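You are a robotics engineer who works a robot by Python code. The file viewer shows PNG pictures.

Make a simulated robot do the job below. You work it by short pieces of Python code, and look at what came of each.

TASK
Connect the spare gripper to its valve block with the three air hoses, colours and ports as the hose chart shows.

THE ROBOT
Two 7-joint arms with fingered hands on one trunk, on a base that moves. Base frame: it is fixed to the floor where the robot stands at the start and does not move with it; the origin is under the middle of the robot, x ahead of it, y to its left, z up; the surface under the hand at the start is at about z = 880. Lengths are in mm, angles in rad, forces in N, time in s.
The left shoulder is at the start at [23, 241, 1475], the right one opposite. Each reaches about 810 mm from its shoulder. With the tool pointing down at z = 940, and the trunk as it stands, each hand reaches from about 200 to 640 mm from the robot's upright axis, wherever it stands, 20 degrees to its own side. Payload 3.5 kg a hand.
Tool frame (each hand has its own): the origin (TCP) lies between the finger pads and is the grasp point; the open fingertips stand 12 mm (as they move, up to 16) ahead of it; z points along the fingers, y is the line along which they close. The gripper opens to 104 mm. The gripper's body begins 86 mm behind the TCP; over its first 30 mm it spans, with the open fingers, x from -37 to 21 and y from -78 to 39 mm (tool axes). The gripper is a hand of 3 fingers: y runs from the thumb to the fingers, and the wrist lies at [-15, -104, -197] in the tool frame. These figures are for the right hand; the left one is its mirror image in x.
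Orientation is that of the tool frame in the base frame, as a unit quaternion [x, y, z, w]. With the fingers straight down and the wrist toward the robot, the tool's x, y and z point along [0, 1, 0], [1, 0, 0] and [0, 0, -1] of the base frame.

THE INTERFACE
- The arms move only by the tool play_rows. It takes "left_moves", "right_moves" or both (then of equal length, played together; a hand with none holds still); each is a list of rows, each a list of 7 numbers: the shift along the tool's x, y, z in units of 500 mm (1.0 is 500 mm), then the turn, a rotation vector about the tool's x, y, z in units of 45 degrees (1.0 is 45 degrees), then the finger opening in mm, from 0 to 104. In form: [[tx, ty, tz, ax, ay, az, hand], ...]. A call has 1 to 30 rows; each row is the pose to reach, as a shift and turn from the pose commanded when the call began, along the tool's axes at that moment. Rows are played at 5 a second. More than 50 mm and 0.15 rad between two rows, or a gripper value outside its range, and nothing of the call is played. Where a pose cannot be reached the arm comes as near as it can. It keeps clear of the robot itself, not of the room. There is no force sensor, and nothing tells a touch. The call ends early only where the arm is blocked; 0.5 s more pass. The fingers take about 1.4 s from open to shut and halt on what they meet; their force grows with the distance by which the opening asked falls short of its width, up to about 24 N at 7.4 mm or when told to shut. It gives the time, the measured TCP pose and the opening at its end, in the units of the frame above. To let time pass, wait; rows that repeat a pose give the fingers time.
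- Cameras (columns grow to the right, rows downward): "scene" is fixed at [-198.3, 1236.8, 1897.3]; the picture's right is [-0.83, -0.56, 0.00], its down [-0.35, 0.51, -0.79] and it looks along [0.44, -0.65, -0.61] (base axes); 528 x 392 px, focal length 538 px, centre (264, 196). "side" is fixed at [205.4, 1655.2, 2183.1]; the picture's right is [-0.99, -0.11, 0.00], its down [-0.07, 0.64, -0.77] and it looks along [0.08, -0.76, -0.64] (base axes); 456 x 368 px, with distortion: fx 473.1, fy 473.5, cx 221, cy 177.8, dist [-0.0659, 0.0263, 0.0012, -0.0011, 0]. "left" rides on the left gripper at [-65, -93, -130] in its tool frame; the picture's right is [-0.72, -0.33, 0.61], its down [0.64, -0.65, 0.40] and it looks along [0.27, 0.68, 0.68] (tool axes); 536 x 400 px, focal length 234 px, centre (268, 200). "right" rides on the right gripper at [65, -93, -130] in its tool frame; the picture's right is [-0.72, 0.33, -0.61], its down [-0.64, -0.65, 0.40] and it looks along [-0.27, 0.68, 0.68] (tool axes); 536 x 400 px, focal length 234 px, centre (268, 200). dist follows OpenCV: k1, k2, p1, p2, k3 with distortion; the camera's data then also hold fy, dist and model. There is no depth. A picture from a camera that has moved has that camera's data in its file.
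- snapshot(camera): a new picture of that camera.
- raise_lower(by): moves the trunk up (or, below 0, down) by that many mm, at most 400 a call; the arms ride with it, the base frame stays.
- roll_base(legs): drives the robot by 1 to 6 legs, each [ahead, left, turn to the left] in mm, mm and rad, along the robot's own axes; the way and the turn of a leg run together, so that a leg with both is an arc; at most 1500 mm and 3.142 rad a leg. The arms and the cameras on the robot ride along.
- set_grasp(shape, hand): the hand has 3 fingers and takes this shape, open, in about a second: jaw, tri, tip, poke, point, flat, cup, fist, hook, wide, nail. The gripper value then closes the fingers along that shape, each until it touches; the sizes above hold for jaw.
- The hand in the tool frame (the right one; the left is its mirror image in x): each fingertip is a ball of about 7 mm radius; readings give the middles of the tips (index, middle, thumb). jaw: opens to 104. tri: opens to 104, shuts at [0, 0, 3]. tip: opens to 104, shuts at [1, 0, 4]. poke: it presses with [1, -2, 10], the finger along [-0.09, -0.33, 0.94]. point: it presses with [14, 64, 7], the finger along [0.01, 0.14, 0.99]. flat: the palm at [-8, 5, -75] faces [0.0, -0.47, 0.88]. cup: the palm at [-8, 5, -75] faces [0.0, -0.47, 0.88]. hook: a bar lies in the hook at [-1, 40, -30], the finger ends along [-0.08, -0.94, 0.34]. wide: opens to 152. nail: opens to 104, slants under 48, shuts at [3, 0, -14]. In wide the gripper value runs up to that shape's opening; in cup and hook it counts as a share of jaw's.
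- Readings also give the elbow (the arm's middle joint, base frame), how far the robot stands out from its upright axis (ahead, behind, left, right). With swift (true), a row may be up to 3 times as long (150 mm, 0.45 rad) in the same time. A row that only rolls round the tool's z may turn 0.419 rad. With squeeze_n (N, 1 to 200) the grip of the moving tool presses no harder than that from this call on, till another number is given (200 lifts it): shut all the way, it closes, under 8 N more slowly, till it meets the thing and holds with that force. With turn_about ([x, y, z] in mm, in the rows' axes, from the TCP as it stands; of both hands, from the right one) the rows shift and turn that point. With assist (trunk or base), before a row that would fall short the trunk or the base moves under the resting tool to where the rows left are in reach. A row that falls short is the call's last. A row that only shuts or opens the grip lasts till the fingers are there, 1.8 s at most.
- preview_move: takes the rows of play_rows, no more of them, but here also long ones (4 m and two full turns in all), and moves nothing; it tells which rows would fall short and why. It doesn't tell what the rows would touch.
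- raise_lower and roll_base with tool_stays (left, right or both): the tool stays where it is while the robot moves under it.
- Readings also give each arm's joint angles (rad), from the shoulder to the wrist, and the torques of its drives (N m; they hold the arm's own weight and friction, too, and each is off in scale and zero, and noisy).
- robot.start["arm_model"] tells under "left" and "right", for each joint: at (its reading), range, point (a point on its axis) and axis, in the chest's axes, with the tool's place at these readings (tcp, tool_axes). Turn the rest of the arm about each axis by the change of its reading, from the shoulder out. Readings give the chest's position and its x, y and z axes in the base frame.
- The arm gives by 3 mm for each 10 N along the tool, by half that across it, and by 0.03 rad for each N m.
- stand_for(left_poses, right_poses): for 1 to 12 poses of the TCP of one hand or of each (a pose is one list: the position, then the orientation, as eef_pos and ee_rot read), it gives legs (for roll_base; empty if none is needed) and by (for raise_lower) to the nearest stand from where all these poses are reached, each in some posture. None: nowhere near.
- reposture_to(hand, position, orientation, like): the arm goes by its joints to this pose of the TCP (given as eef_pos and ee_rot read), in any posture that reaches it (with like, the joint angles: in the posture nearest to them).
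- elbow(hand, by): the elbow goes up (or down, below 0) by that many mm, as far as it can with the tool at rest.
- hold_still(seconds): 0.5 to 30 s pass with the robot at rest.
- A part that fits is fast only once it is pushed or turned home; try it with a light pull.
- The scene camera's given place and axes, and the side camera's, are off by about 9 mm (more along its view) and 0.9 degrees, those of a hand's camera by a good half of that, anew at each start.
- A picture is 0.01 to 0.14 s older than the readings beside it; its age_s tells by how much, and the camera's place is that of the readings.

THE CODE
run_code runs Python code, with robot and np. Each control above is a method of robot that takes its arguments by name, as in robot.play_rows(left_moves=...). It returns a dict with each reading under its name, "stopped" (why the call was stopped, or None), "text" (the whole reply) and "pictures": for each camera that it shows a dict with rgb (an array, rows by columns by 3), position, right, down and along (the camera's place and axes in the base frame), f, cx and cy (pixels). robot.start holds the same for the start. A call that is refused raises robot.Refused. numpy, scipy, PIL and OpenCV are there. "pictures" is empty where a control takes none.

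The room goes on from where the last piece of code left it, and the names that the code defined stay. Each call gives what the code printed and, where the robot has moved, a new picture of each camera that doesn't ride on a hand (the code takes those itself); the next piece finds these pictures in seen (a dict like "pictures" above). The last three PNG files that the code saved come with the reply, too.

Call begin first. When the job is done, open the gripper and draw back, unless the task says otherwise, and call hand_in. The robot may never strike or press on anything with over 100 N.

Request:
begin()

```text
The code runs in /workdir/runs/start0.
t: 0.0
left_eef_pos: [300.4, 366.4, 1200.1]
left_ee_rot: [0.707, 0.707, -0.001, 0.001]
left_opening: 103.3
left_shape: jaw
left_fingertips: [[-5.7, 58.1, 3.1], [11.0, 58.9, 3.7], [-0.2, -59.0, 1.6]]
left_joint angles: [-0.335, 0.63, 0.51, 2.51, 0.763, -1.592, 0.244]
left_joint torques: [2.33, 7.47, 1.74, 2.94, -0.01, 0.37, 0.13]
left_elbow: [-32.6, 427.9, 1244.6]
right_eef_pos: [460.1, 68.9, 1275.2]
right_ee_rot: [0.707, 0.707, 0.0, 0.0]
right_opening: 103.8
right_shape: jaw
right_fingertips: [[5.7, 58.2, 2.5], [-10.8, 58.8, 4.8], [-0.2, -58.7, 1.5]]
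right_joint angles: [1.461, 0.033, -1.449, 1.609, 0.808, -1.663, 1.491]
right_joint torques: [13.64, -1.78, 5.38, 0.52, -0.5, 0.1, 0.14]
right_elbow: [324.0, -222.4, 1442.2]
trunk travel left (down, up): [-569.0, 185.0]
robot x, y, heading: [2.2, -2.8, 0.0]
stands out: [535.0, 240.0, 502.0, 297.0]
chest position: [2.6, 1.0, 1474.1]
chest axes: [[1.0, 0.0, -0.009], [0.0, 1.0, 0.0], [0.009, 0.0, 1.0]]
at 0 s; pictures: scene, side
```

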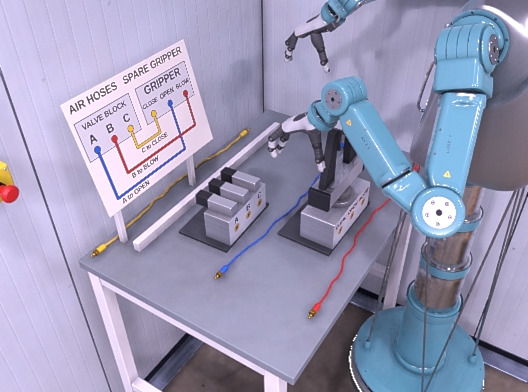

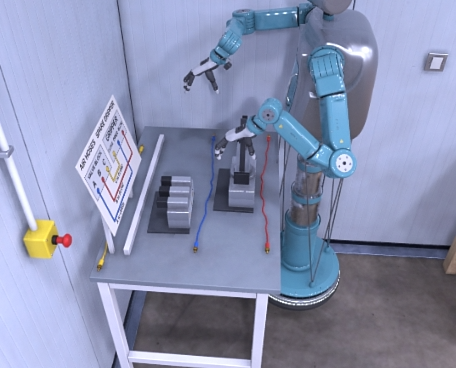

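```python
from PIL import Image
import json
print(robot.start.keys())
print(robot.start['arm_model'])
P={}
for c in ['scene','side','left','right']:
    r=robot.snapshot(camera=c)
    print(r.keys() if c=='scene' else '', r['text'])
    P[c]=r['pictures'][c]
    print({k:v for k,v in P[c].items() if k!='rgb'})
def sv(p,name,s=2,box=None):
    im=Image.fromarray(p['rgb'] if isinstance(p,dict) else p)
    if box: im=im.crop(box)
    im=im.resize((int(im.width*s),int(im.height*s)),Image.LANCZOS); im.save(name)
sv(P['scene'],'scene.png',3);sv(P['left'],'left.png',2);sv(P['right'],'right.png',2)
```

```text
dict_keys(['stopped', 'text', 't', 'left_eef_pos', 'left_ee_rot', 'left_opening', 'left_shape', 'left_fingertips', 'left_joint angles', 'left_joint torques', 'left_elbow', 'right_eef_pos', 'right_ee_rot', 'right_opening', 'right_shape', 'right_fingertips', 'right_joint angles', 'right_joint torques', 'right_elbow', 'trunk travel left (down, up)', 'robot x, y, heading', 'stands out', 'chest position', 'chest axes', 'pictures', 'arm_model'])
{'left': {'at': [-0.33545, 0.62954, 0.50981, 2.50996, 0.76271, -1.59122, 0.24487], 'range': [[-1.15192, 2.96706], [-0.40143, 2.56563], [-2.56563, 2.56563], [0.03491, 2.51327], [-2.86234, 2.86234], [-2.00713, 2.00713], [-3.00197, 3.00197]], 'point': [[20.0, 173.5, 0.0], [20.0, 240.5, 0.0], [-4.1, 293.8, -69.1], [-33.9, 429.4, -230.7], [50.4, 427.0, -189.9], [193.7, 381.1, -75.1], [227.2, 381.0, -118.8]], 'axis': [[0.0, -1.0, 0.0], [0.9443, 0.0, -0.3292], [0.2661, -0.5888, 0.7632], [0.2916, -0.7055, -0.6459], [-0.7572, 0.2424, -0.6065], [-0.1931, -0.9702, -0.1466], [-0.6084, 0.0011, 0.7936]], 'slides': [False, False, False, False, False, False, False], 'tcp': [299.8, 365.7, -271.5], 'tool_axes': [[0.0007, 1.0, -0.0009], [1.0, -0.0007, 0.0083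], [0.0083, -0.0009, -1.0]]}, 'right': {'at': [1.46102, 0.03403, -1.44845, 1.61007, 0.80739, -1.66312, 1.49016], 'range': [[-1.15192, 2.96706], [-0.40143, 2.56563], [-2.56563, 2.56563], [0.03491, 2.51327], [-2.86234, 2.86234], [-2.00713, 2.00713], [-3.00197, 3.00197]], 'point': [[20.0, -173.5, 0.0], [20.0, -240.5, 0.0], [109.9, -243.6, -9.9], [321.0, -222.3, -29.6], [350.2, -133.7, -21.8], [351.7, 54.2, 1.3], [385.2, 54.2, -42.4]], 'axis': [[0.0, -1.0, 0.0], [-0.1095, 0.0, -0.994], [0.9934, -0.034, -0.1095], [0.1046, -0.1219, 0.987], [0.0079, 0.9925, 0.1218], [0.7908, -0.0807, 0.6068], [0.6087, -0.0004, -0.7934]], 'slides': [False, False, False, False, False, False, False], 'tcp': [457.9, 69.2, -195.1], 'tool_axes': [[0.0004, 1.0, -0.0002], [1.0, -0.0004, 0.0087], [0.0087, -0.0002, -1.0]]}}
dict_keys(['stopped', 'text', 'taken', 'pictures']) taken
{'position': array([-198.3, 1236.8, 1897.3]), 'right': array([-0.8262, -0.5634,  0.    ]), 'down': array([-0.3457,  0.5069, -0.7896]), 'along': array([ 0.4449, -0.6524, -0.6136]), 'f': 538.5, 'cx': 264.0, 'cy': 196.0, 'age_s': 0.106}
 taken
{'position': array([ 205.4, 1655.2, 2183.1]), 'right': array([-0.9943, -0.107 ,  0.    ]), 'down': array([-0.0687,  0.6381, -0.7669]), 'along': array([ 0.0821, -0.7625, -0.6417]), 'f': 473.1, 'cx': 221.0, 'cy': 177.8, 'fy': 473.5, 'dist': array([-0.0659,  0.0263,  0.0012, -0.0011,  0.    ]), 'model': 'radial', 'age_s': 0.102}
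 taken
{'position': array([ 207.8,  300.3, 1331.6]), 'right': array([-0.3261, -0.7192, -0.6136]), 'down': array([-0.6518,  0.6411, -0.4051]), 'along': array([ 0.6848,  0.2678, -0.6778]), 'f': 233.8, 'cx': 268.0, 'cy': 200.0, 'age_s': 0.025}
 taken
{'position': array([ 364.8,  135. , 1406.1]), 'right': array([ 0.3251, -0.7189,  0.6143]), 'down': array([-0.6533, -0.6405, -0.4036]), 'along': array([ 0.6837, -0.2702, -0.6779]), 'f': 233.8, 'cx': 268.0, 'cy': 200.0, 'age_s': 0.045}
at 0 s; pictures: scene.png, left.png, right.png
```

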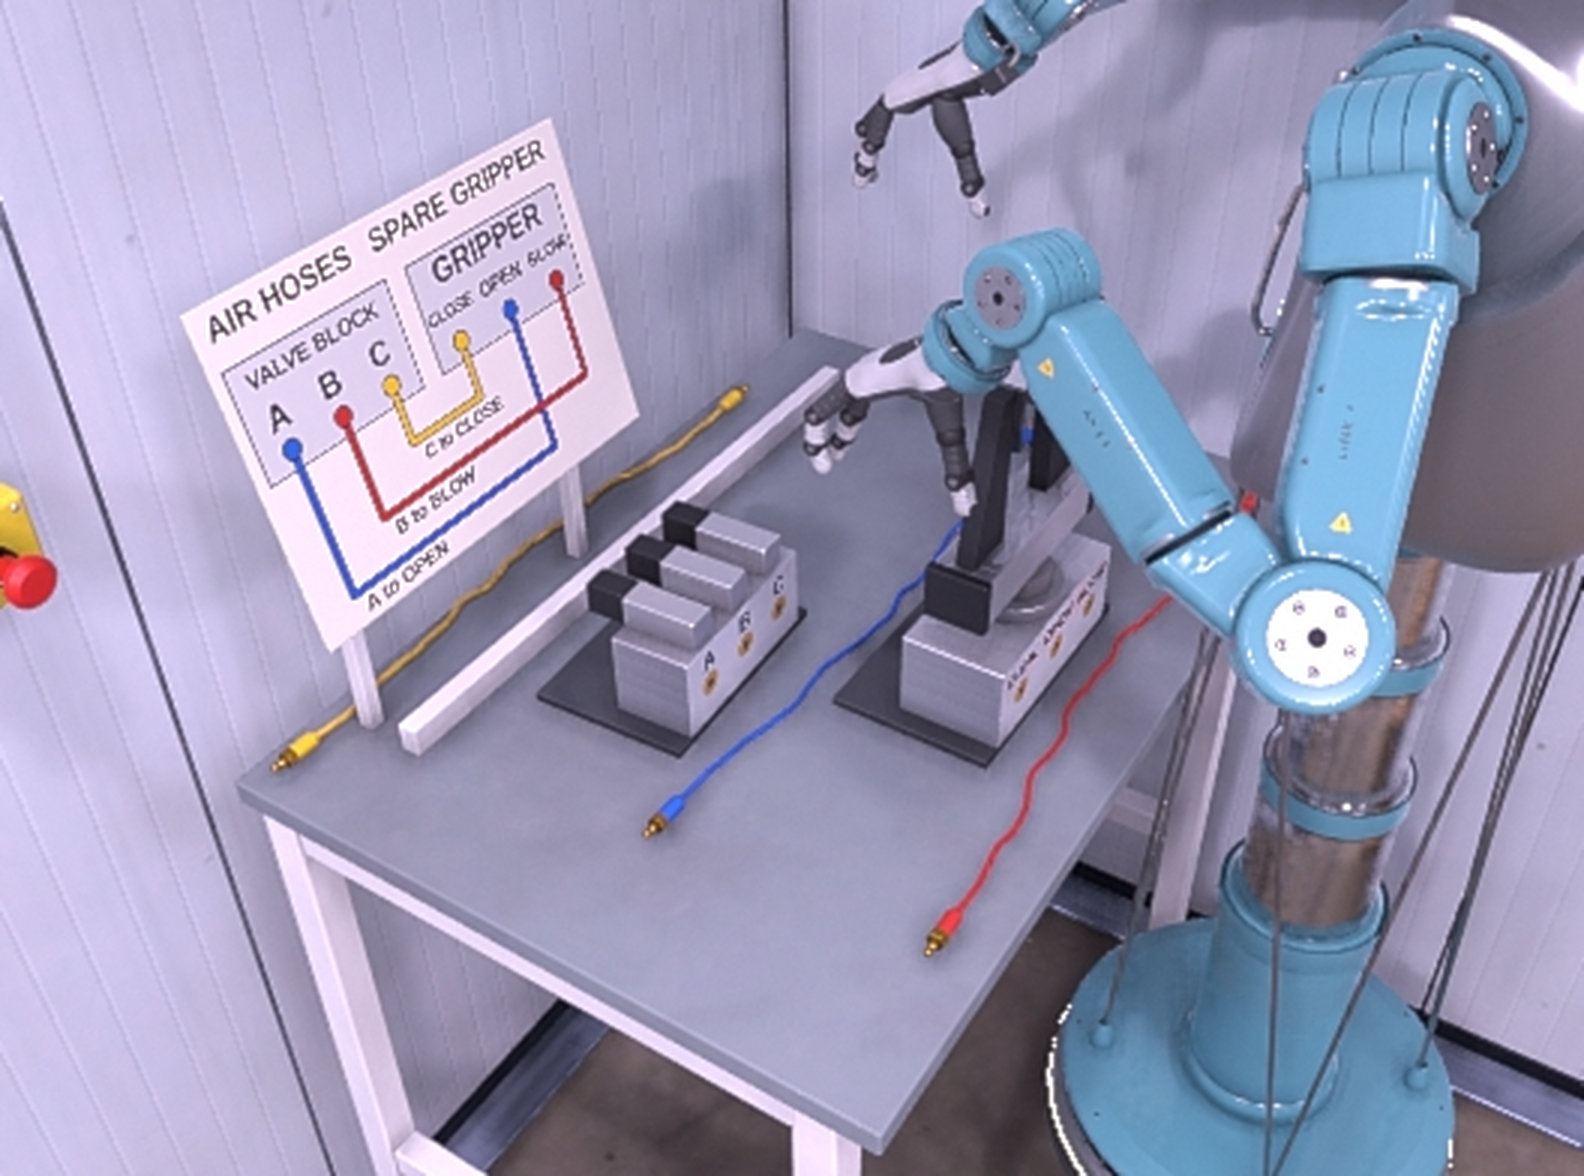

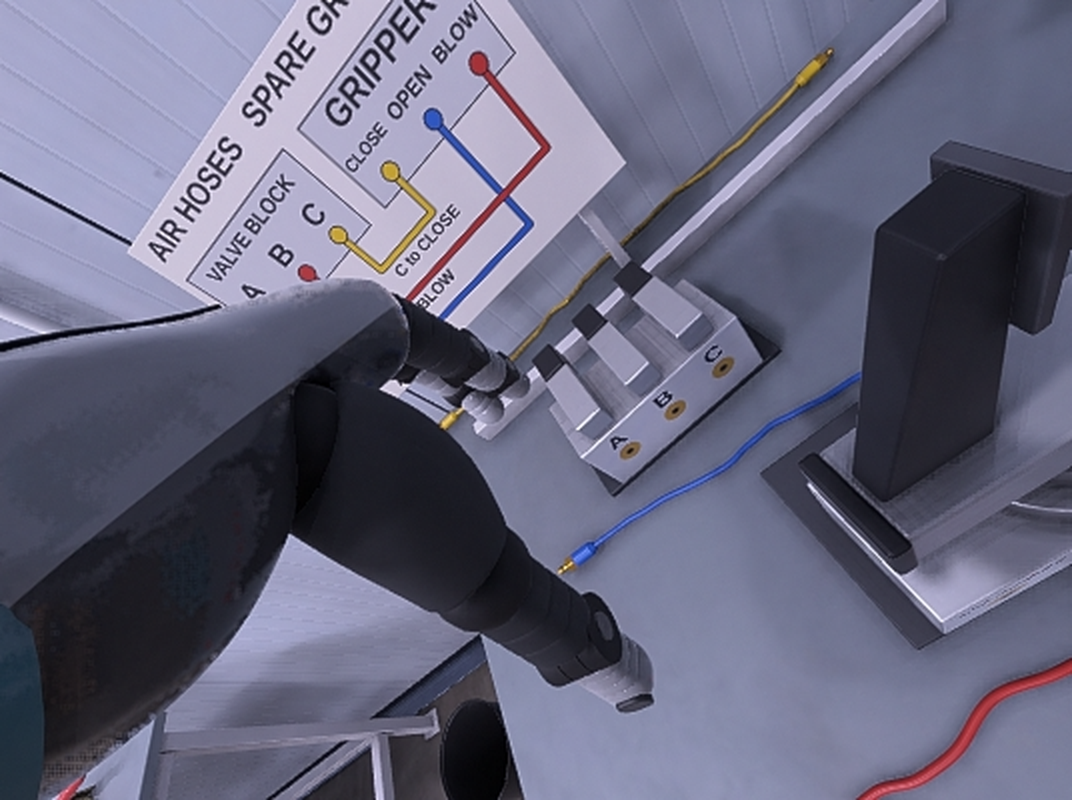

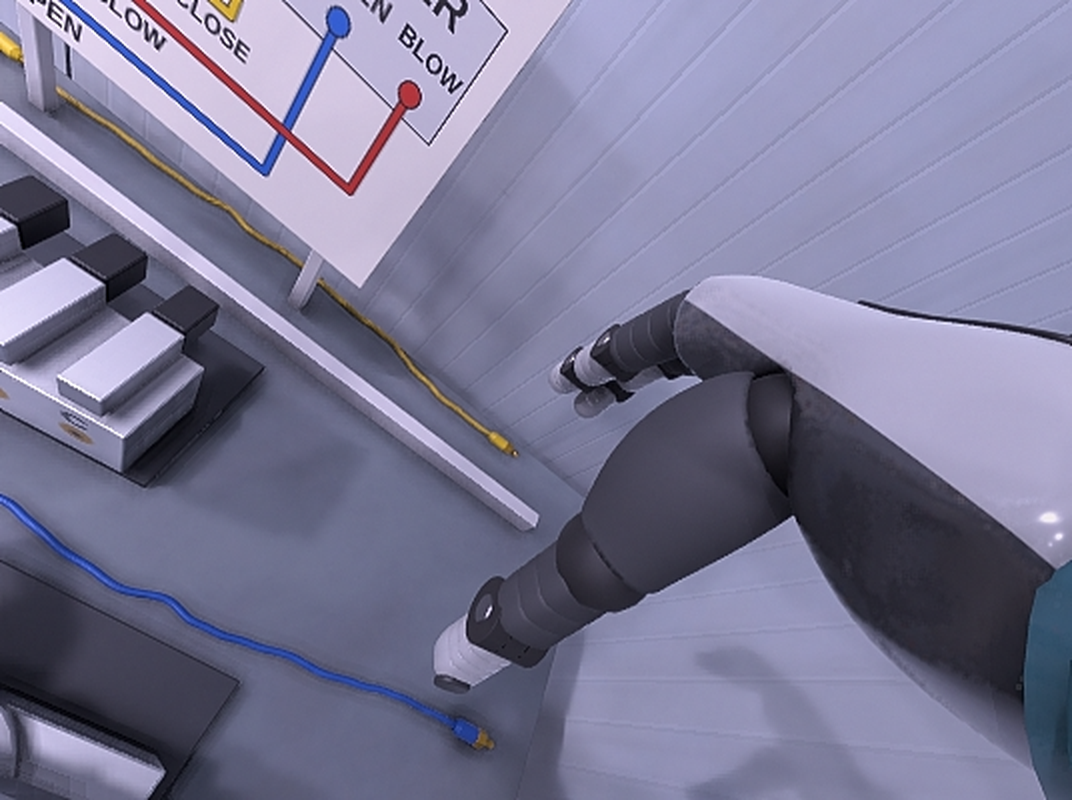

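```python
import cv2
from scipy.spatial.transform import Rotation as Rot
np.set_printoptions(precision=1,suppress=True,linewidth=160)
def ray(p,u,v):
    if 'dist' in p:
        K=np.array([[p['f'],0,p['cx']],[0,p.get('fy',p['f']),p['cy']],[0,0,1.]])
        x,y=cv2.undistortPoints(np.array([[[u,v]]],float),K,np.array(p['dist'])).ravel()
    else:
        x=(u-p['cx'])/p['f'];y=(v-p['cy'])/p['f']
    d=p['along']+x*p['right']+y*p['down']
    return np.array(p['position'],float),d/np.linalg.norm(d)
def onplane(p,u,v,z=880,ax=2):
    o,d=ray(p,u,v); return o+d*(z-o[ax])/d[ax]
def proj(p,X):
    X=np.atleast_2d(np.array(X,float))-p['position']
    x=X@p['right']/(X@p['along']); y=X@p['down']/(X@p['along'])
    if 'dist' in p:
        k1,k2,p1,p2,k3=p['dist']; r2=x*x+y*y; k=1+k1*r2+k2*r2*r2
        x,y=x*k+2*p1*x*y+p2*(r2+2*x*x), y*k+p1*(r2+2*y*y)+2*p2*x*y
    return np.squeeze(np.stack([p['cx']+p['f']*x,p['cy']+p.get('fy',p['f'])*y],-1))
def tri(obs):
    A=np.zeros((3,3));b=np.zeros(3);rs=[]
    for p,u,v in obs:
        o,d=ray(p,u,v);M=np.eye(3)-np.outer(d,d);A+=M;b+=M@o;rs.append((o,M))
    X=np.linalg.solve(A,b)
    return X,np.array([np.linalg.norm(M@(X-o)) for o,M in rs])
S=P['scene'];L=P['left'];R=P['right'];D=P['side']
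print('A',tri([(S,710/3,682/3),(L,629/2,451/2)]))
print('B',tri([(S,745/3,644/3),(L,676/2,410/2)]))
print('C',tri([(S,779/3,607/3),(L,723/2,368/2),(R,76/2,433/2)]))
for n,(u,v) in dict(blueL=(660,820),redL=(938,935),yelL=(292,755),yelR=(735,398),t1=(240,790),t2=(880,1145),t3=(800,332),railL=(412,750),railR=(835,385),post1=(370,725),post2=(577,555),vb1=(540,697),vb2=(680,755),vb3=(806,612),g1=(836,702),g2=(988,765)).items():
    print(n,onplane(S,u/3,v/3,882))
print('blueL',tri([(S,672/3,810/3),(L,583/2,554/2)]))
print('yelR',tri([(S,732/3,400/3),(L,811/2,71/2),(R,500/2,441/2)]))
print('blueR',onplane(R,466/2,730/2,887))
sv(D,'side.png',4,(60,60,360,330))
sv(S,'scene2.png',6,(160,120,400,270))
```

```text
A (array([462. , 388.8, 952.9]), array([6.6, 6.6]))
B (array([465.6, 329.7, 953.4]), array([7.3, 7.3]))
C (array([471.4, 270.9, 953.9]), array([6.7, 9.4, 3.1]))
blueL [448.  491.6 882. ]
redL [185.4 466.2 882. ]
yelL [772.7 615.2 882. ]
yelR [ 805.3 -112.7  882. ]
t1 [776.6 671.6 882. ]
t2 [123.4 654.2 882. ]
t3 [ 831.8 -292.   882. ]
railL [687.7 549.4 882. ]
railR [ 722.2 -206.3  882. ]
post1 [743.7 547.2 882. ]
post2 [756.6 238.  882. ]
vb1 [639.8 429.4 882. ]
vb2 [482.9 417.6 882. ]
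vb3 [504.1 181.8 882. ]
g1 [405.4 278.1 882. ]
g2 [246.6 272.1 882. ]
blueL (array([424. , 498.2, 909.7]), array([4.3, 4.3]))
yelR (array([750.3, -40.8, 918.9]), array([13.8, 13.3,  2.1]))
blueR [ 450.4 -167.5  887. ]
at 0 s; pictures: side.png, scene2.png
```

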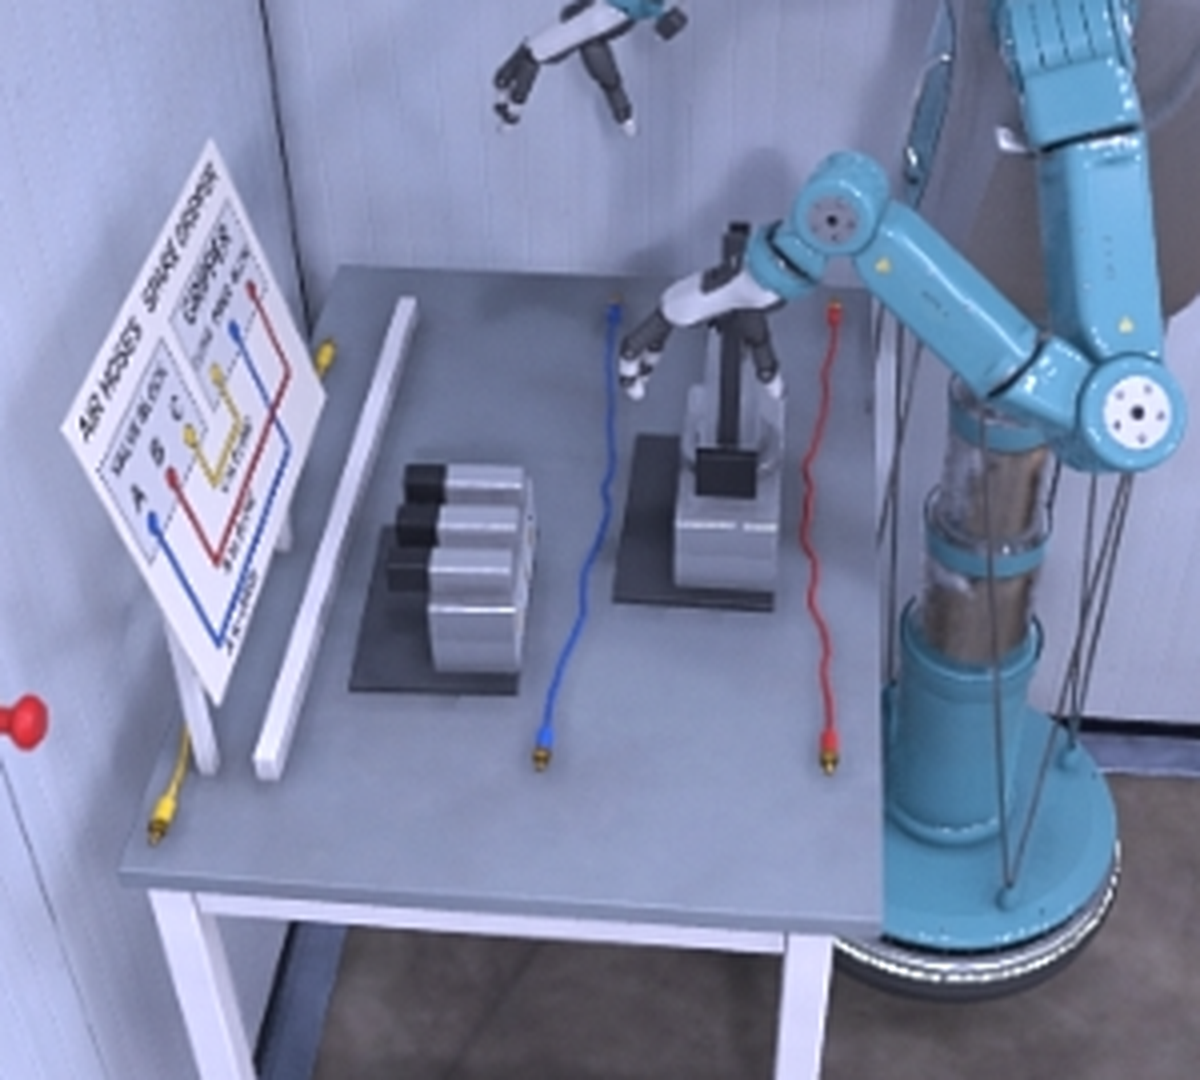

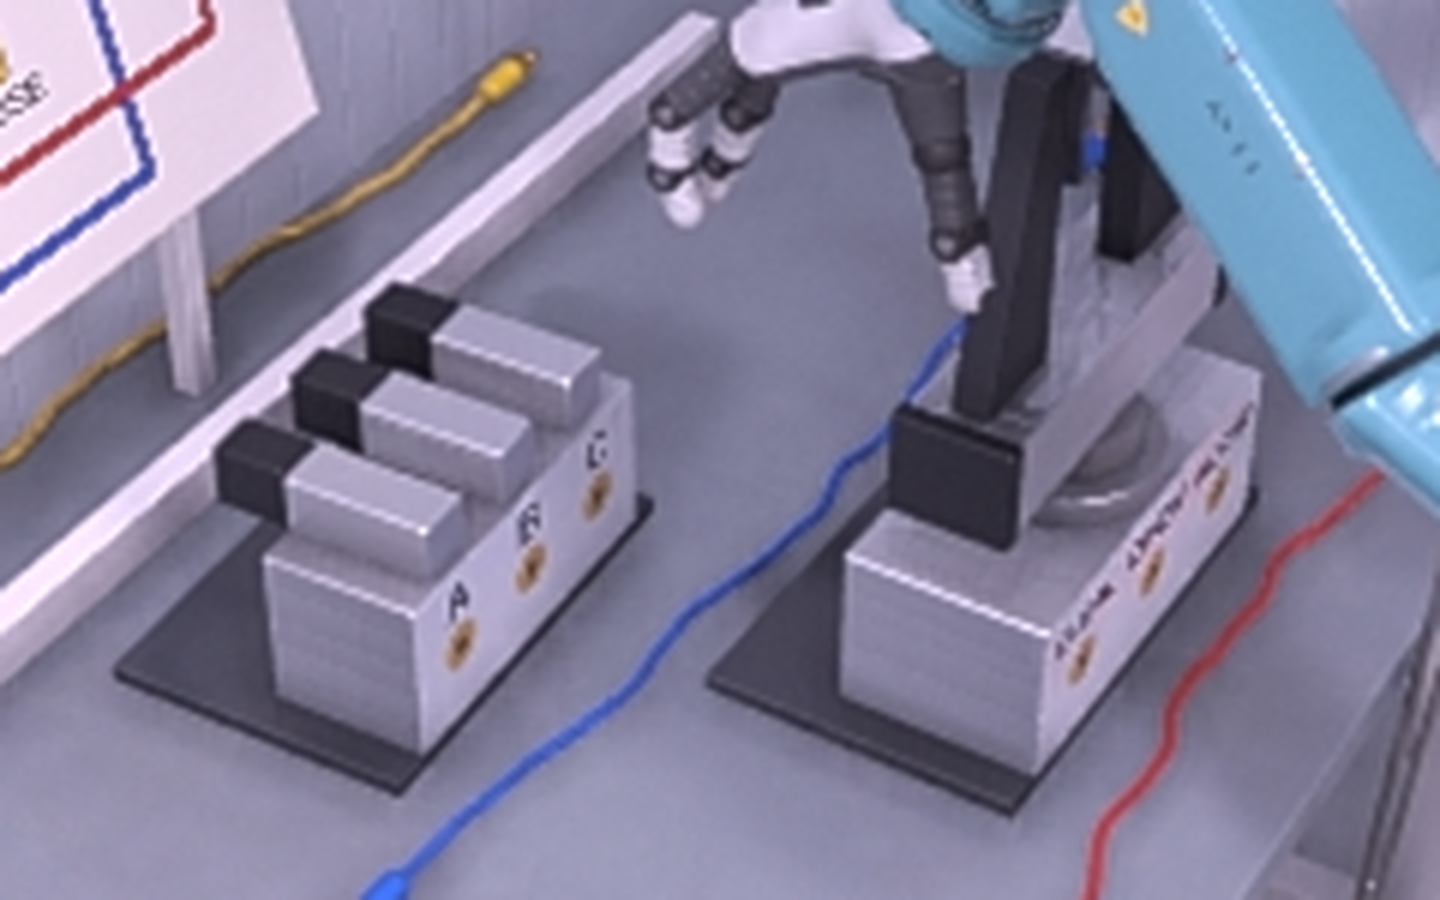

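```python
import time
R0=np.array([[0,1,0],[1,0,0],[0,0,-1.]]).T  # cols: tool x,y,z
def ori(yaw=0,pitch=0,roll=0):
    # yaw about base z (deg), then about tool y (roll), tool x (pitch)
    return Rot.from_euler('z',yaw,degrees=True).as_matrix()@R0@Rot.from_euler('y',roll,degrees=True).as_matrix()@Rot.from_euler('x',pitch,degrees=True).as_matrix()
def pose(p,M): return [float(a) for a in p]+[float(a) for a in Rot.from_matrix(M).as_quat()]
for nm,h,p,M in [('yelR','right',[775,-60,890],ori()),('yelR tilt','right',[775,-60,890],ori(0,-40)),('yelR tilt+','right',[775,-60,890],ori(0,40)),('yelL','left',[765,610,890],ori()),('A','left',[440,390,945],ori(-90)),('C','left',[440,270,945],ori(-90)),('g','right',[205,165,945],ori(90)),('gl','left',[205,165,945],ori(-90)),('Ar','right',[440,390,945],ori(90))]:
    try:
        r=robot.stand_for(**{h+'_poses':[pose(p,M)]}); print(nm,M[:,2].round(2)*100,r['text'])
    except Exception as e: print(nm,e)
# walls
for n,(u,v) in dict(w1=(440,1140),w2=(565,1010),w3=(1080,885),w4=(1584,1110)).items():
    print(n,onplane(S,u/3,v/3,0), onplane(S,u/3,v/3,80))
for n,(u,v) in dict(w1=(330,250),w2=(440,255),w3=(78,365),leg=(250,366),base=(338,285),base2=(272,290),base3=(300,308)).items():
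    print(n,onplane(D,u,v,0))
print('estop',tri([(S,10,193),(D,66,240)]))
for n,(a,b,c,d) in dict(t1=(240,790,120,868),t2=(880,1145,882,918),t3=(800,332,340,266),chartTL=(182,315,62,430),chartTR=(551,119,212,140),chartBL=(330,652,218,702),chartBR=(639,414,326,398),yelL=(303,748,166,808),yelR=(732,400,325,355),post1=(370,725,207,772),blueL=(672,810,544,738),redL=(950,922,828,742),railL=(412,752,268,780)).items():
    print(n,tri([(S,a/3,b/3),(D,60+c/4,60+d/4)]))
```

```text
yelR [   0.    0. -100.] legs: [[0.0, 0.0, 1.047]]
by: -300.0
yelR tilt [ 64.   0. -77.] legs: []
by: -500.0
yelR tilt+ [-64.   0. -77.] legs: None
by: None
yelL [   0.    0. -100.] legs: [[0.0, 375.0, 0.0], [0.0, 0.0, -1.047]]
by: -200.0
A [   0.    0. -100.] legs: []
by: -300.0
C [   0.    0. -100.] legs: []
by: -200.0
g [   0.    0. -100.] legs: []
by: -100.0
gl [   0.    0. -100.] legs: []
by: 0.0
Ar [   0.    0. -100.] legs: [[0.0, 225.0, 0.0], [0.0, 0.0, 0.262]]
by: -200.0
w1 [890.2 471.3   0. ] [844.3 503.5  80. ]
w2 [891.  216.7   0. ] [845.  259.7  80. ]
w3 [ 387.  -412.7   -0. ] [ 362.3 -343.1   80. ]
w4 [-355.2 -433.5    0. ] [-348.6 -363.1   80. ]
w1 [-251.1 -327.7    0. ]
w2 [-922.4 -354.3    0. ]
w3 [1031.3  564.     0. ]
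leg [189.  474.8   0. ]
base [-279.5  -66.1    0. ]
base2 [94.3  6.6  0. ]
base3 [-60.8 110.9   0. ]
estop (array([ 732.2,  807.7, 1213.9]), array([6.9, 6.9]))
t1 (array([764.6, 682.6, 888.2]), array([6.9, 6.9]))
t2 (array([114.4, 671.4, 898.2]), array([7.4, 7.4]))
t3 (array([ 767.3, -187.8,  935.6]), array([13., 13.]))
chartTL (array([ 737.9,  638.4, 1339.3]), array([8.2, 8.2]))
chartTR (array([ 739.1,  239.6, 1350.6]), array([9.8, 9.8]))
chartBL (array([ 667.1,  630.5, 1054. ]), array([8.2, 8.2]))
chartBR (array([ 669.1,  233. , 1068.6]), array([13.3, 13.3]))
yelL (array([735. , 631.6, 912.9]), array([8., 8.]))
yelR (array([745.1, -17.4, 932. ]), array([14.1, 14.1]))
post1 (array([717.2, 573. , 900.4]), array([11.3, 11.3]))
blueL (array([420.5, 512. , 912.9]), array([10.3, 10.3]))
redL (array([166.3, 488.7, 914.2]), array([11.9, 11.9]))
railL (array([659.6, 577.7, 902.1]), array([11.1, 11.1]))
at 0 s; pictures: scene, side
```

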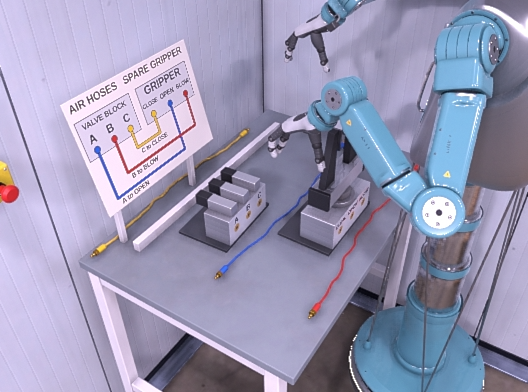

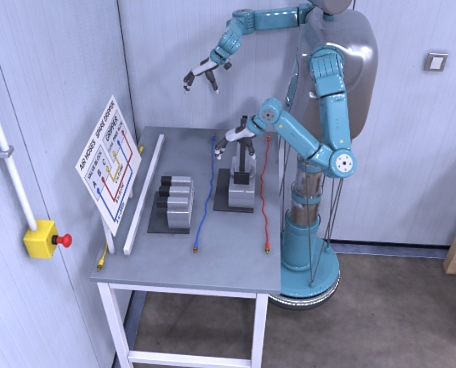

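```python
from scipy.spatial.transform import Slerp
ST={k:v for k,v in robot.start.items() if k not in('pictures','arm_model')}
GR={'left':104.,'right':104.}
SH=[]   # all shots
def upd(r):
    for k,v in r.items():
        if k not in('pictures',): ST[k]=v
    if r.get('stopped'): print('STOPPED:',r['stopped'])
    return r
def cur(h): return np.array(ST[h+'_eef_pos'],float),Rot.from_quat(ST[h+'_ee_rot']).as_matrix()
CMD={h:cur(h) for h in('left','right')}
def sync(h=None):
    for k in ([h] if h else ['left','right']): CMD[k]=cur(k)
def path(p0,M0,wps,step=30,astep=0.12):
    out=[]
    for p1,M1 in wps:
        p1=np.array(p1,float)
        rv=Rot.from_matrix(M0.T@M1).as_rotvec()
        n=max(1,int(np.ceil(max(np.linalg.norm(p1-p0)/step,np.linalg.norm(rv)/astep))))
        for i in range(1,n+1):
            out.append((p0+(p1-p0)*i/n,M0@Rot.from_rotvec(rv*i/n).as_matrix()))
        p0,M0=p1,M1
    return out
def rows(p0,M0,ps,g):
    return [[float(a) for a in list(M0.T@(p-p0)/500)+list(Rot.from_matrix(M0.T@M).as_rotvec()/(np.pi/4))]+[float(g)] for p,M in ps]
def show(h):
    p,M=cur(h);pc,Mc=CMD[h]
    print(h,'t',ST['t'],'pos',p,'err',p-pc,'rot err deg',np.degrees(Rot.from_matrix(M@Mc.T).as_rotvec()),'open',ST[h+'_opening'],'elbow',ST[h+'_elbow'],'q',[round(a,2) for a in ST[h+'_joint angles']])
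def go(h,wps,g=None,step=30,astep=0.12,quiet=False,**kw):
    if g is not None: GR[h]=g
    ps=path(*CMD[h],wps,step,astep)
    ok=True
    while ps:
        p0,M0=CMD[h]
        n=min(30,len(ps))
        while n>1 and np.linalg.norm(Rot.from_matrix(M0.T@ps[n-1][1]).as_rotvec())>2.6: n-=1
        ch,ps=ps[:n],ps[n:]
        r=upd(robot.play_rows(**{h+'_moves':rows(p0,M0,ch,GR[h])},**kw))
        CMD[h]=ch[-1]
        if r['stopped'] or np.linalg.norm(cur(h)[0]-ch[-1][0])>8:
            print(r['text']); ok=False; show(h); sync(h); return False
    if not quiet: show(h)
    return ok
def mv(h,p=None,M=None,d=None,**kw):
    p0,M0=CMD[h]
    if p is None: p=p0+(np.array(d,float) if d is not None else 0)
    return go(h,[(p,M0 if M is None else M)],**kw)
def pv(h,wps):
    p0,M0=CMD[h]
    r=robot.preview_move(**{h+'_moves':rows(p0,M0,[(np.array(p,float),M) for p,M in wps],GR[h])}); print(r['text']); return r
def snap(c,name=None,s=2):
    p=robot.snapshot(camera=c)['pictures'][c]
    p=dict(p);p['cam']=c;p['base']=list(ST['robot x, y, heading'])
    if c in('left','right'): p['tcp']=cur(c);p['tips']=ST[c+'_fingertips'];p['open']=ST[c+'_opening']
    SH.append(p);p['id']=len(SH)-1
    if name: sv(p,name,s)
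    print('shot',p['id'],c)
    return p
for c in ['scene','side','left','right']: snap(c)
r=pv('left',[([300,450,1230],ori(-45))]);print(r.keys())
r=pv('right',[([480,0,1275],ori(45))])
```

```text
shot 0 scene
shot 1 side
shot 2 left
shot 3 right
every row is in reach
left fingertips at the last pose, as now bent (base frame): [[337.0, 404.0, 1228.0], [350.0, 415.0, 1227.0], [259.0, 491.0, 1229.0]]
dict_keys(['stopped', 'text', 'every row is in reach', 'left fingertips at the last pose, as now bent (base frame)', 'pictures'])
every row is in reach
right fingertips at the last pose, as now bent (base frame): [[516.0, 46.0, 1273.0], [529.0, 34.0, 1272.0], [437.0, -41.0, 1274.0]]
at 0 s; pictures: scene, side
```

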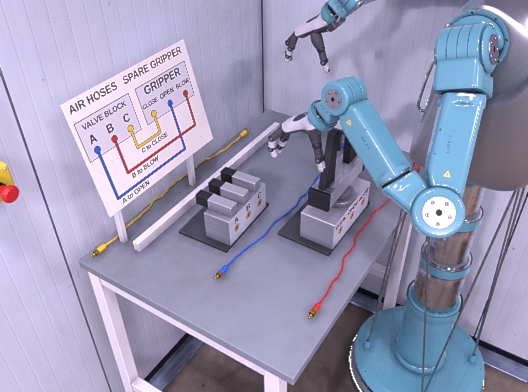

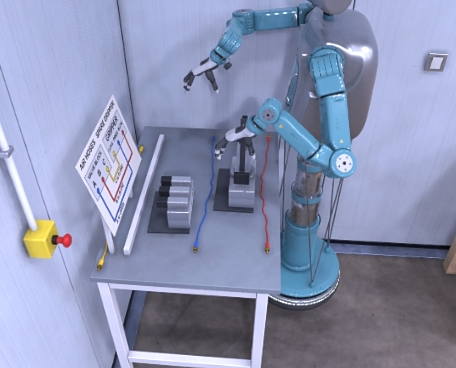

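```python
mv('left',[300,450,1230],ori(-45))
snap('left','a.png')
mv('left',[300,480,1200],ori(-90))
snap('left','b.png')
mv('right',[440,-20,1275],ori(45))
snap('right','c.png')
snap('scene');snap('side')
```

```text
left t 1.9 pos [ 300.7  448.8 1231.3] err [ 0.7 -1.2  1.3] rot err deg [-0. -0.  0.] open 103.3 elbow [-9.3, 489.5, 1305.4] q [-0.31, 0.91, 0.74, 1.98, 1.53, -1.61, -0.73]
shot 4 left
left t 3.7 pos [ 299.9  478.5 1200.4] err [-0.1 -1.5  0.4] rot err deg [ 0.1  0.1 -0. ] open 103.3 elbow [43.3, 526.1, 1377.7] q [-0.08, 1.22, 0.23, 1.54, 1.87, -1.73, -1.59]
shot 5 left
STOPPED: stopped in row 6 (right hand): the arm was blocked; the commanded pose is now the measured one
t: 5.2
left_eef_pos: [300.0, 479.7, 1200.7]
left_ee_rot: [1.0, 0.001, -0.001, -0.001]
left_opening: 103.3
left_shape: jaw
left_fingertips: [[-5.7, 58.1, 3.1], [11.0, 58.9, 3.7], [-0.2, -59.0, 1.6]]
left_joint angles: [-0.084, 1.223, 0.234, 1.539, 1.866, -1.73, -1.585]
left_joint torques: [5.65, 14.93, 3.46, 1.93, 0.58, -0.13, 0.13]
left_elbow: [43.3, 528.6, 1376.5]
right_eef_pos: [448.4, 25.2, 1276.3]
right_ee_rot: [0.547, 0.837, 0.001, 0.002]
right_opening: 103.8
right_shape: jaw
right_fingertips: [[5.7, 58.2, 2.5], [-10.8, 58.8, 4.8], [-0.2, -58.7, 1.5]]
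right_joint angles: [1.433, 0.314, -1.417, 1.855, 0.885, -1.417, 1.112]
right_joint torques: [13.33, 0.15, 5.96, 0.91, -0.46, 0.33, 0.11]
right_elbow: [316.2, -307.8, 1436.6]
right joints allow a turn about the tool's z of: [2.094, -2.443]
trunk travel left (down, up): [-569.0, 185.0]
robot x, y, heading: [2.2, -2.8, 0.0]
stands out: [525.0, 240.0, 635.0, 361.0]
chest position: [2.4, 1.9, 1475.7]
chest axes: [[1.0, 0.0, -0.0089], [0.0, 1.0, -0.0009], [0.0089, 0.0009, 1.0]]
stopped in row 6 (right hand): the arm was blocked; the commanded pose is now the measured one
right t 5.2 pos [ 448.4   25.2 1276.3] err [ 8.4 45.2  1.3] rot err deg [  0.   -0.3 -21.3] open 103.8 elbow [316.2, -307.8, 1436.6] q [1.43, 0.31, -1.42, 1.85, 0.89, -1.42, 1.11]
shot 6 right
shot 7 scene
shot 8 side
at 5 s; pictures: scene, side, a.png, b.png, c.png
```

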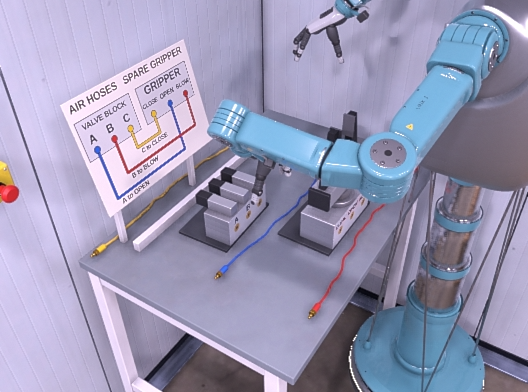

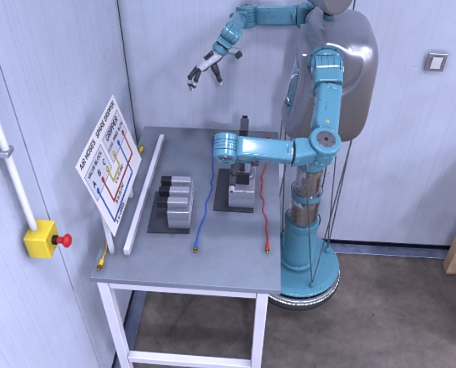

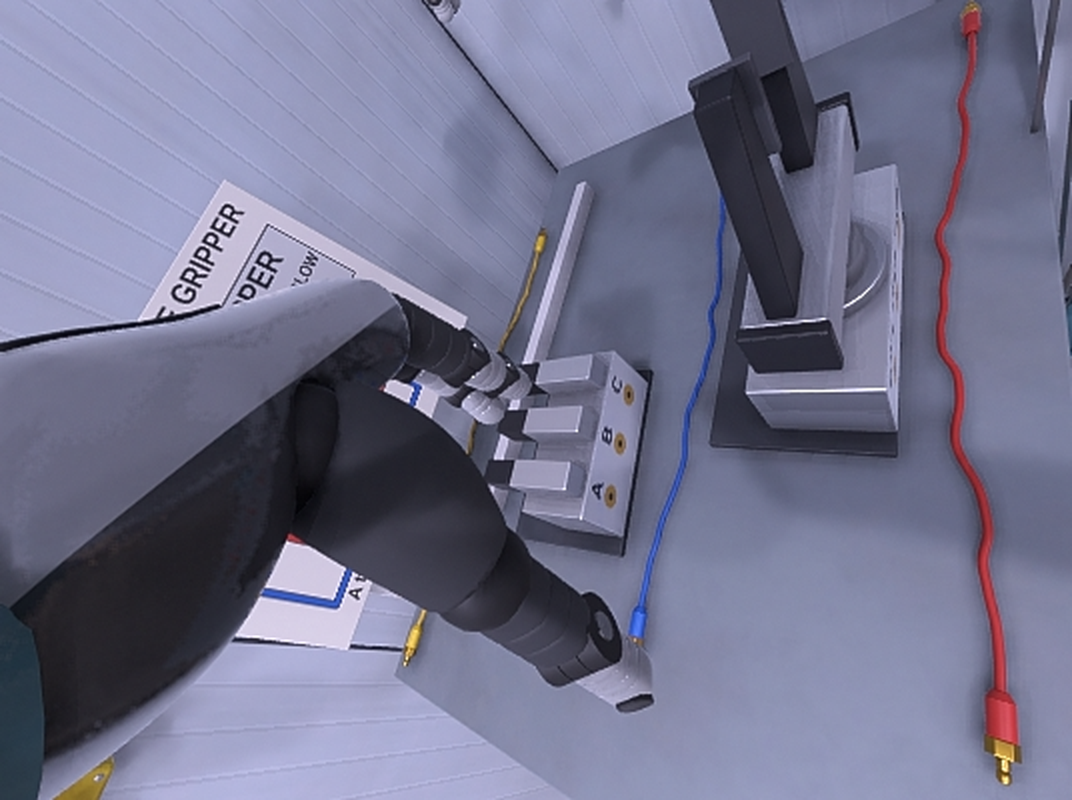

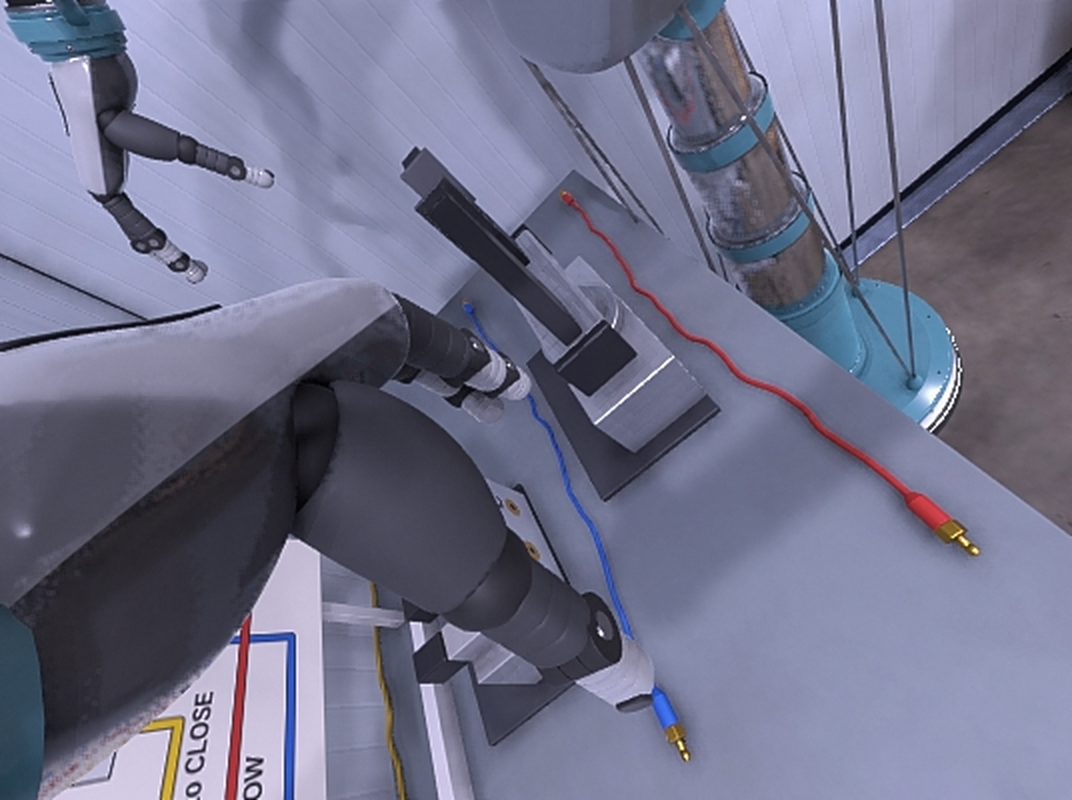

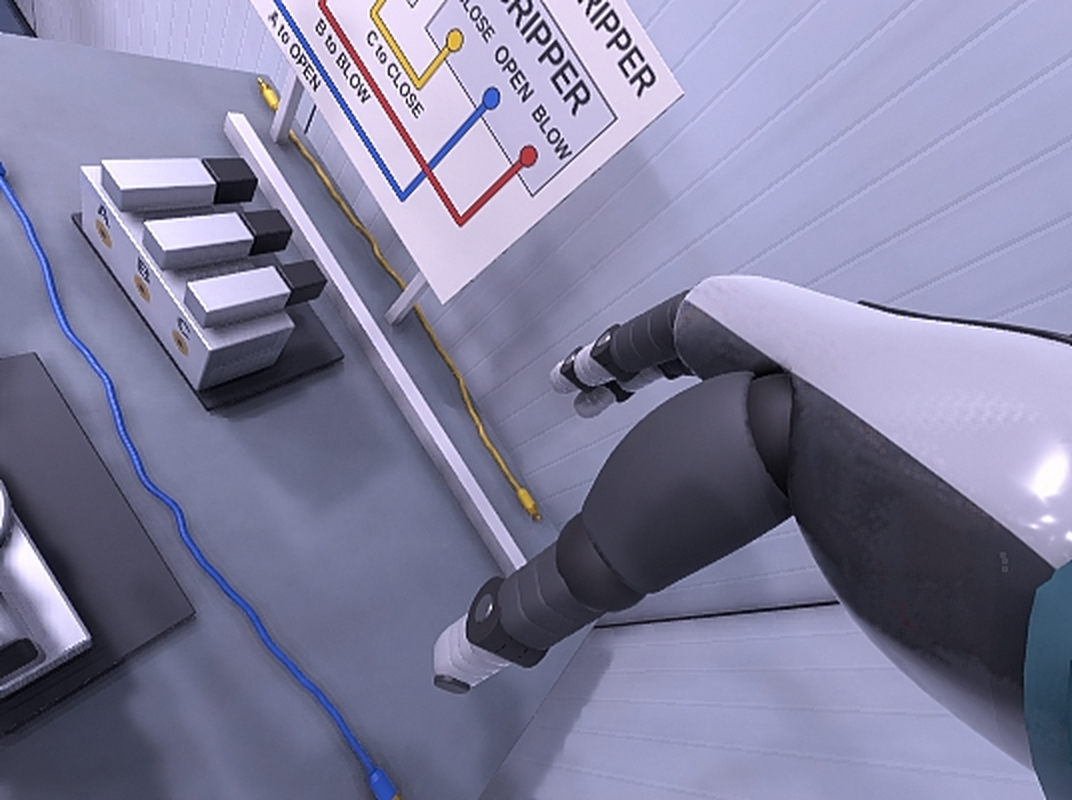

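```python
mv('right',[460,69,1275],ori(0),step=15,astep=0.06)
print(ST['stands out'])
sv(SH[7],'a.png',3);sv(SH[4],'b.png',3);sv(SH[5],'c.png',3)
```

```text
right t 6.9 pos [ 458.3   67.1 1274.4] err [-1.7 -1.9 -0.6] rot err deg [0.  0.2 0.2] open 103.8 elbow [322.5, -223.1, 1435.8] q [1.44, 0.04, -1.43, 1.61, 0.79, -1.68, 1.47]
[536.0, 240.0, 634.0, 297.0]
at 7 s; pictures: scene, side, a.png, b.png, c.png
```

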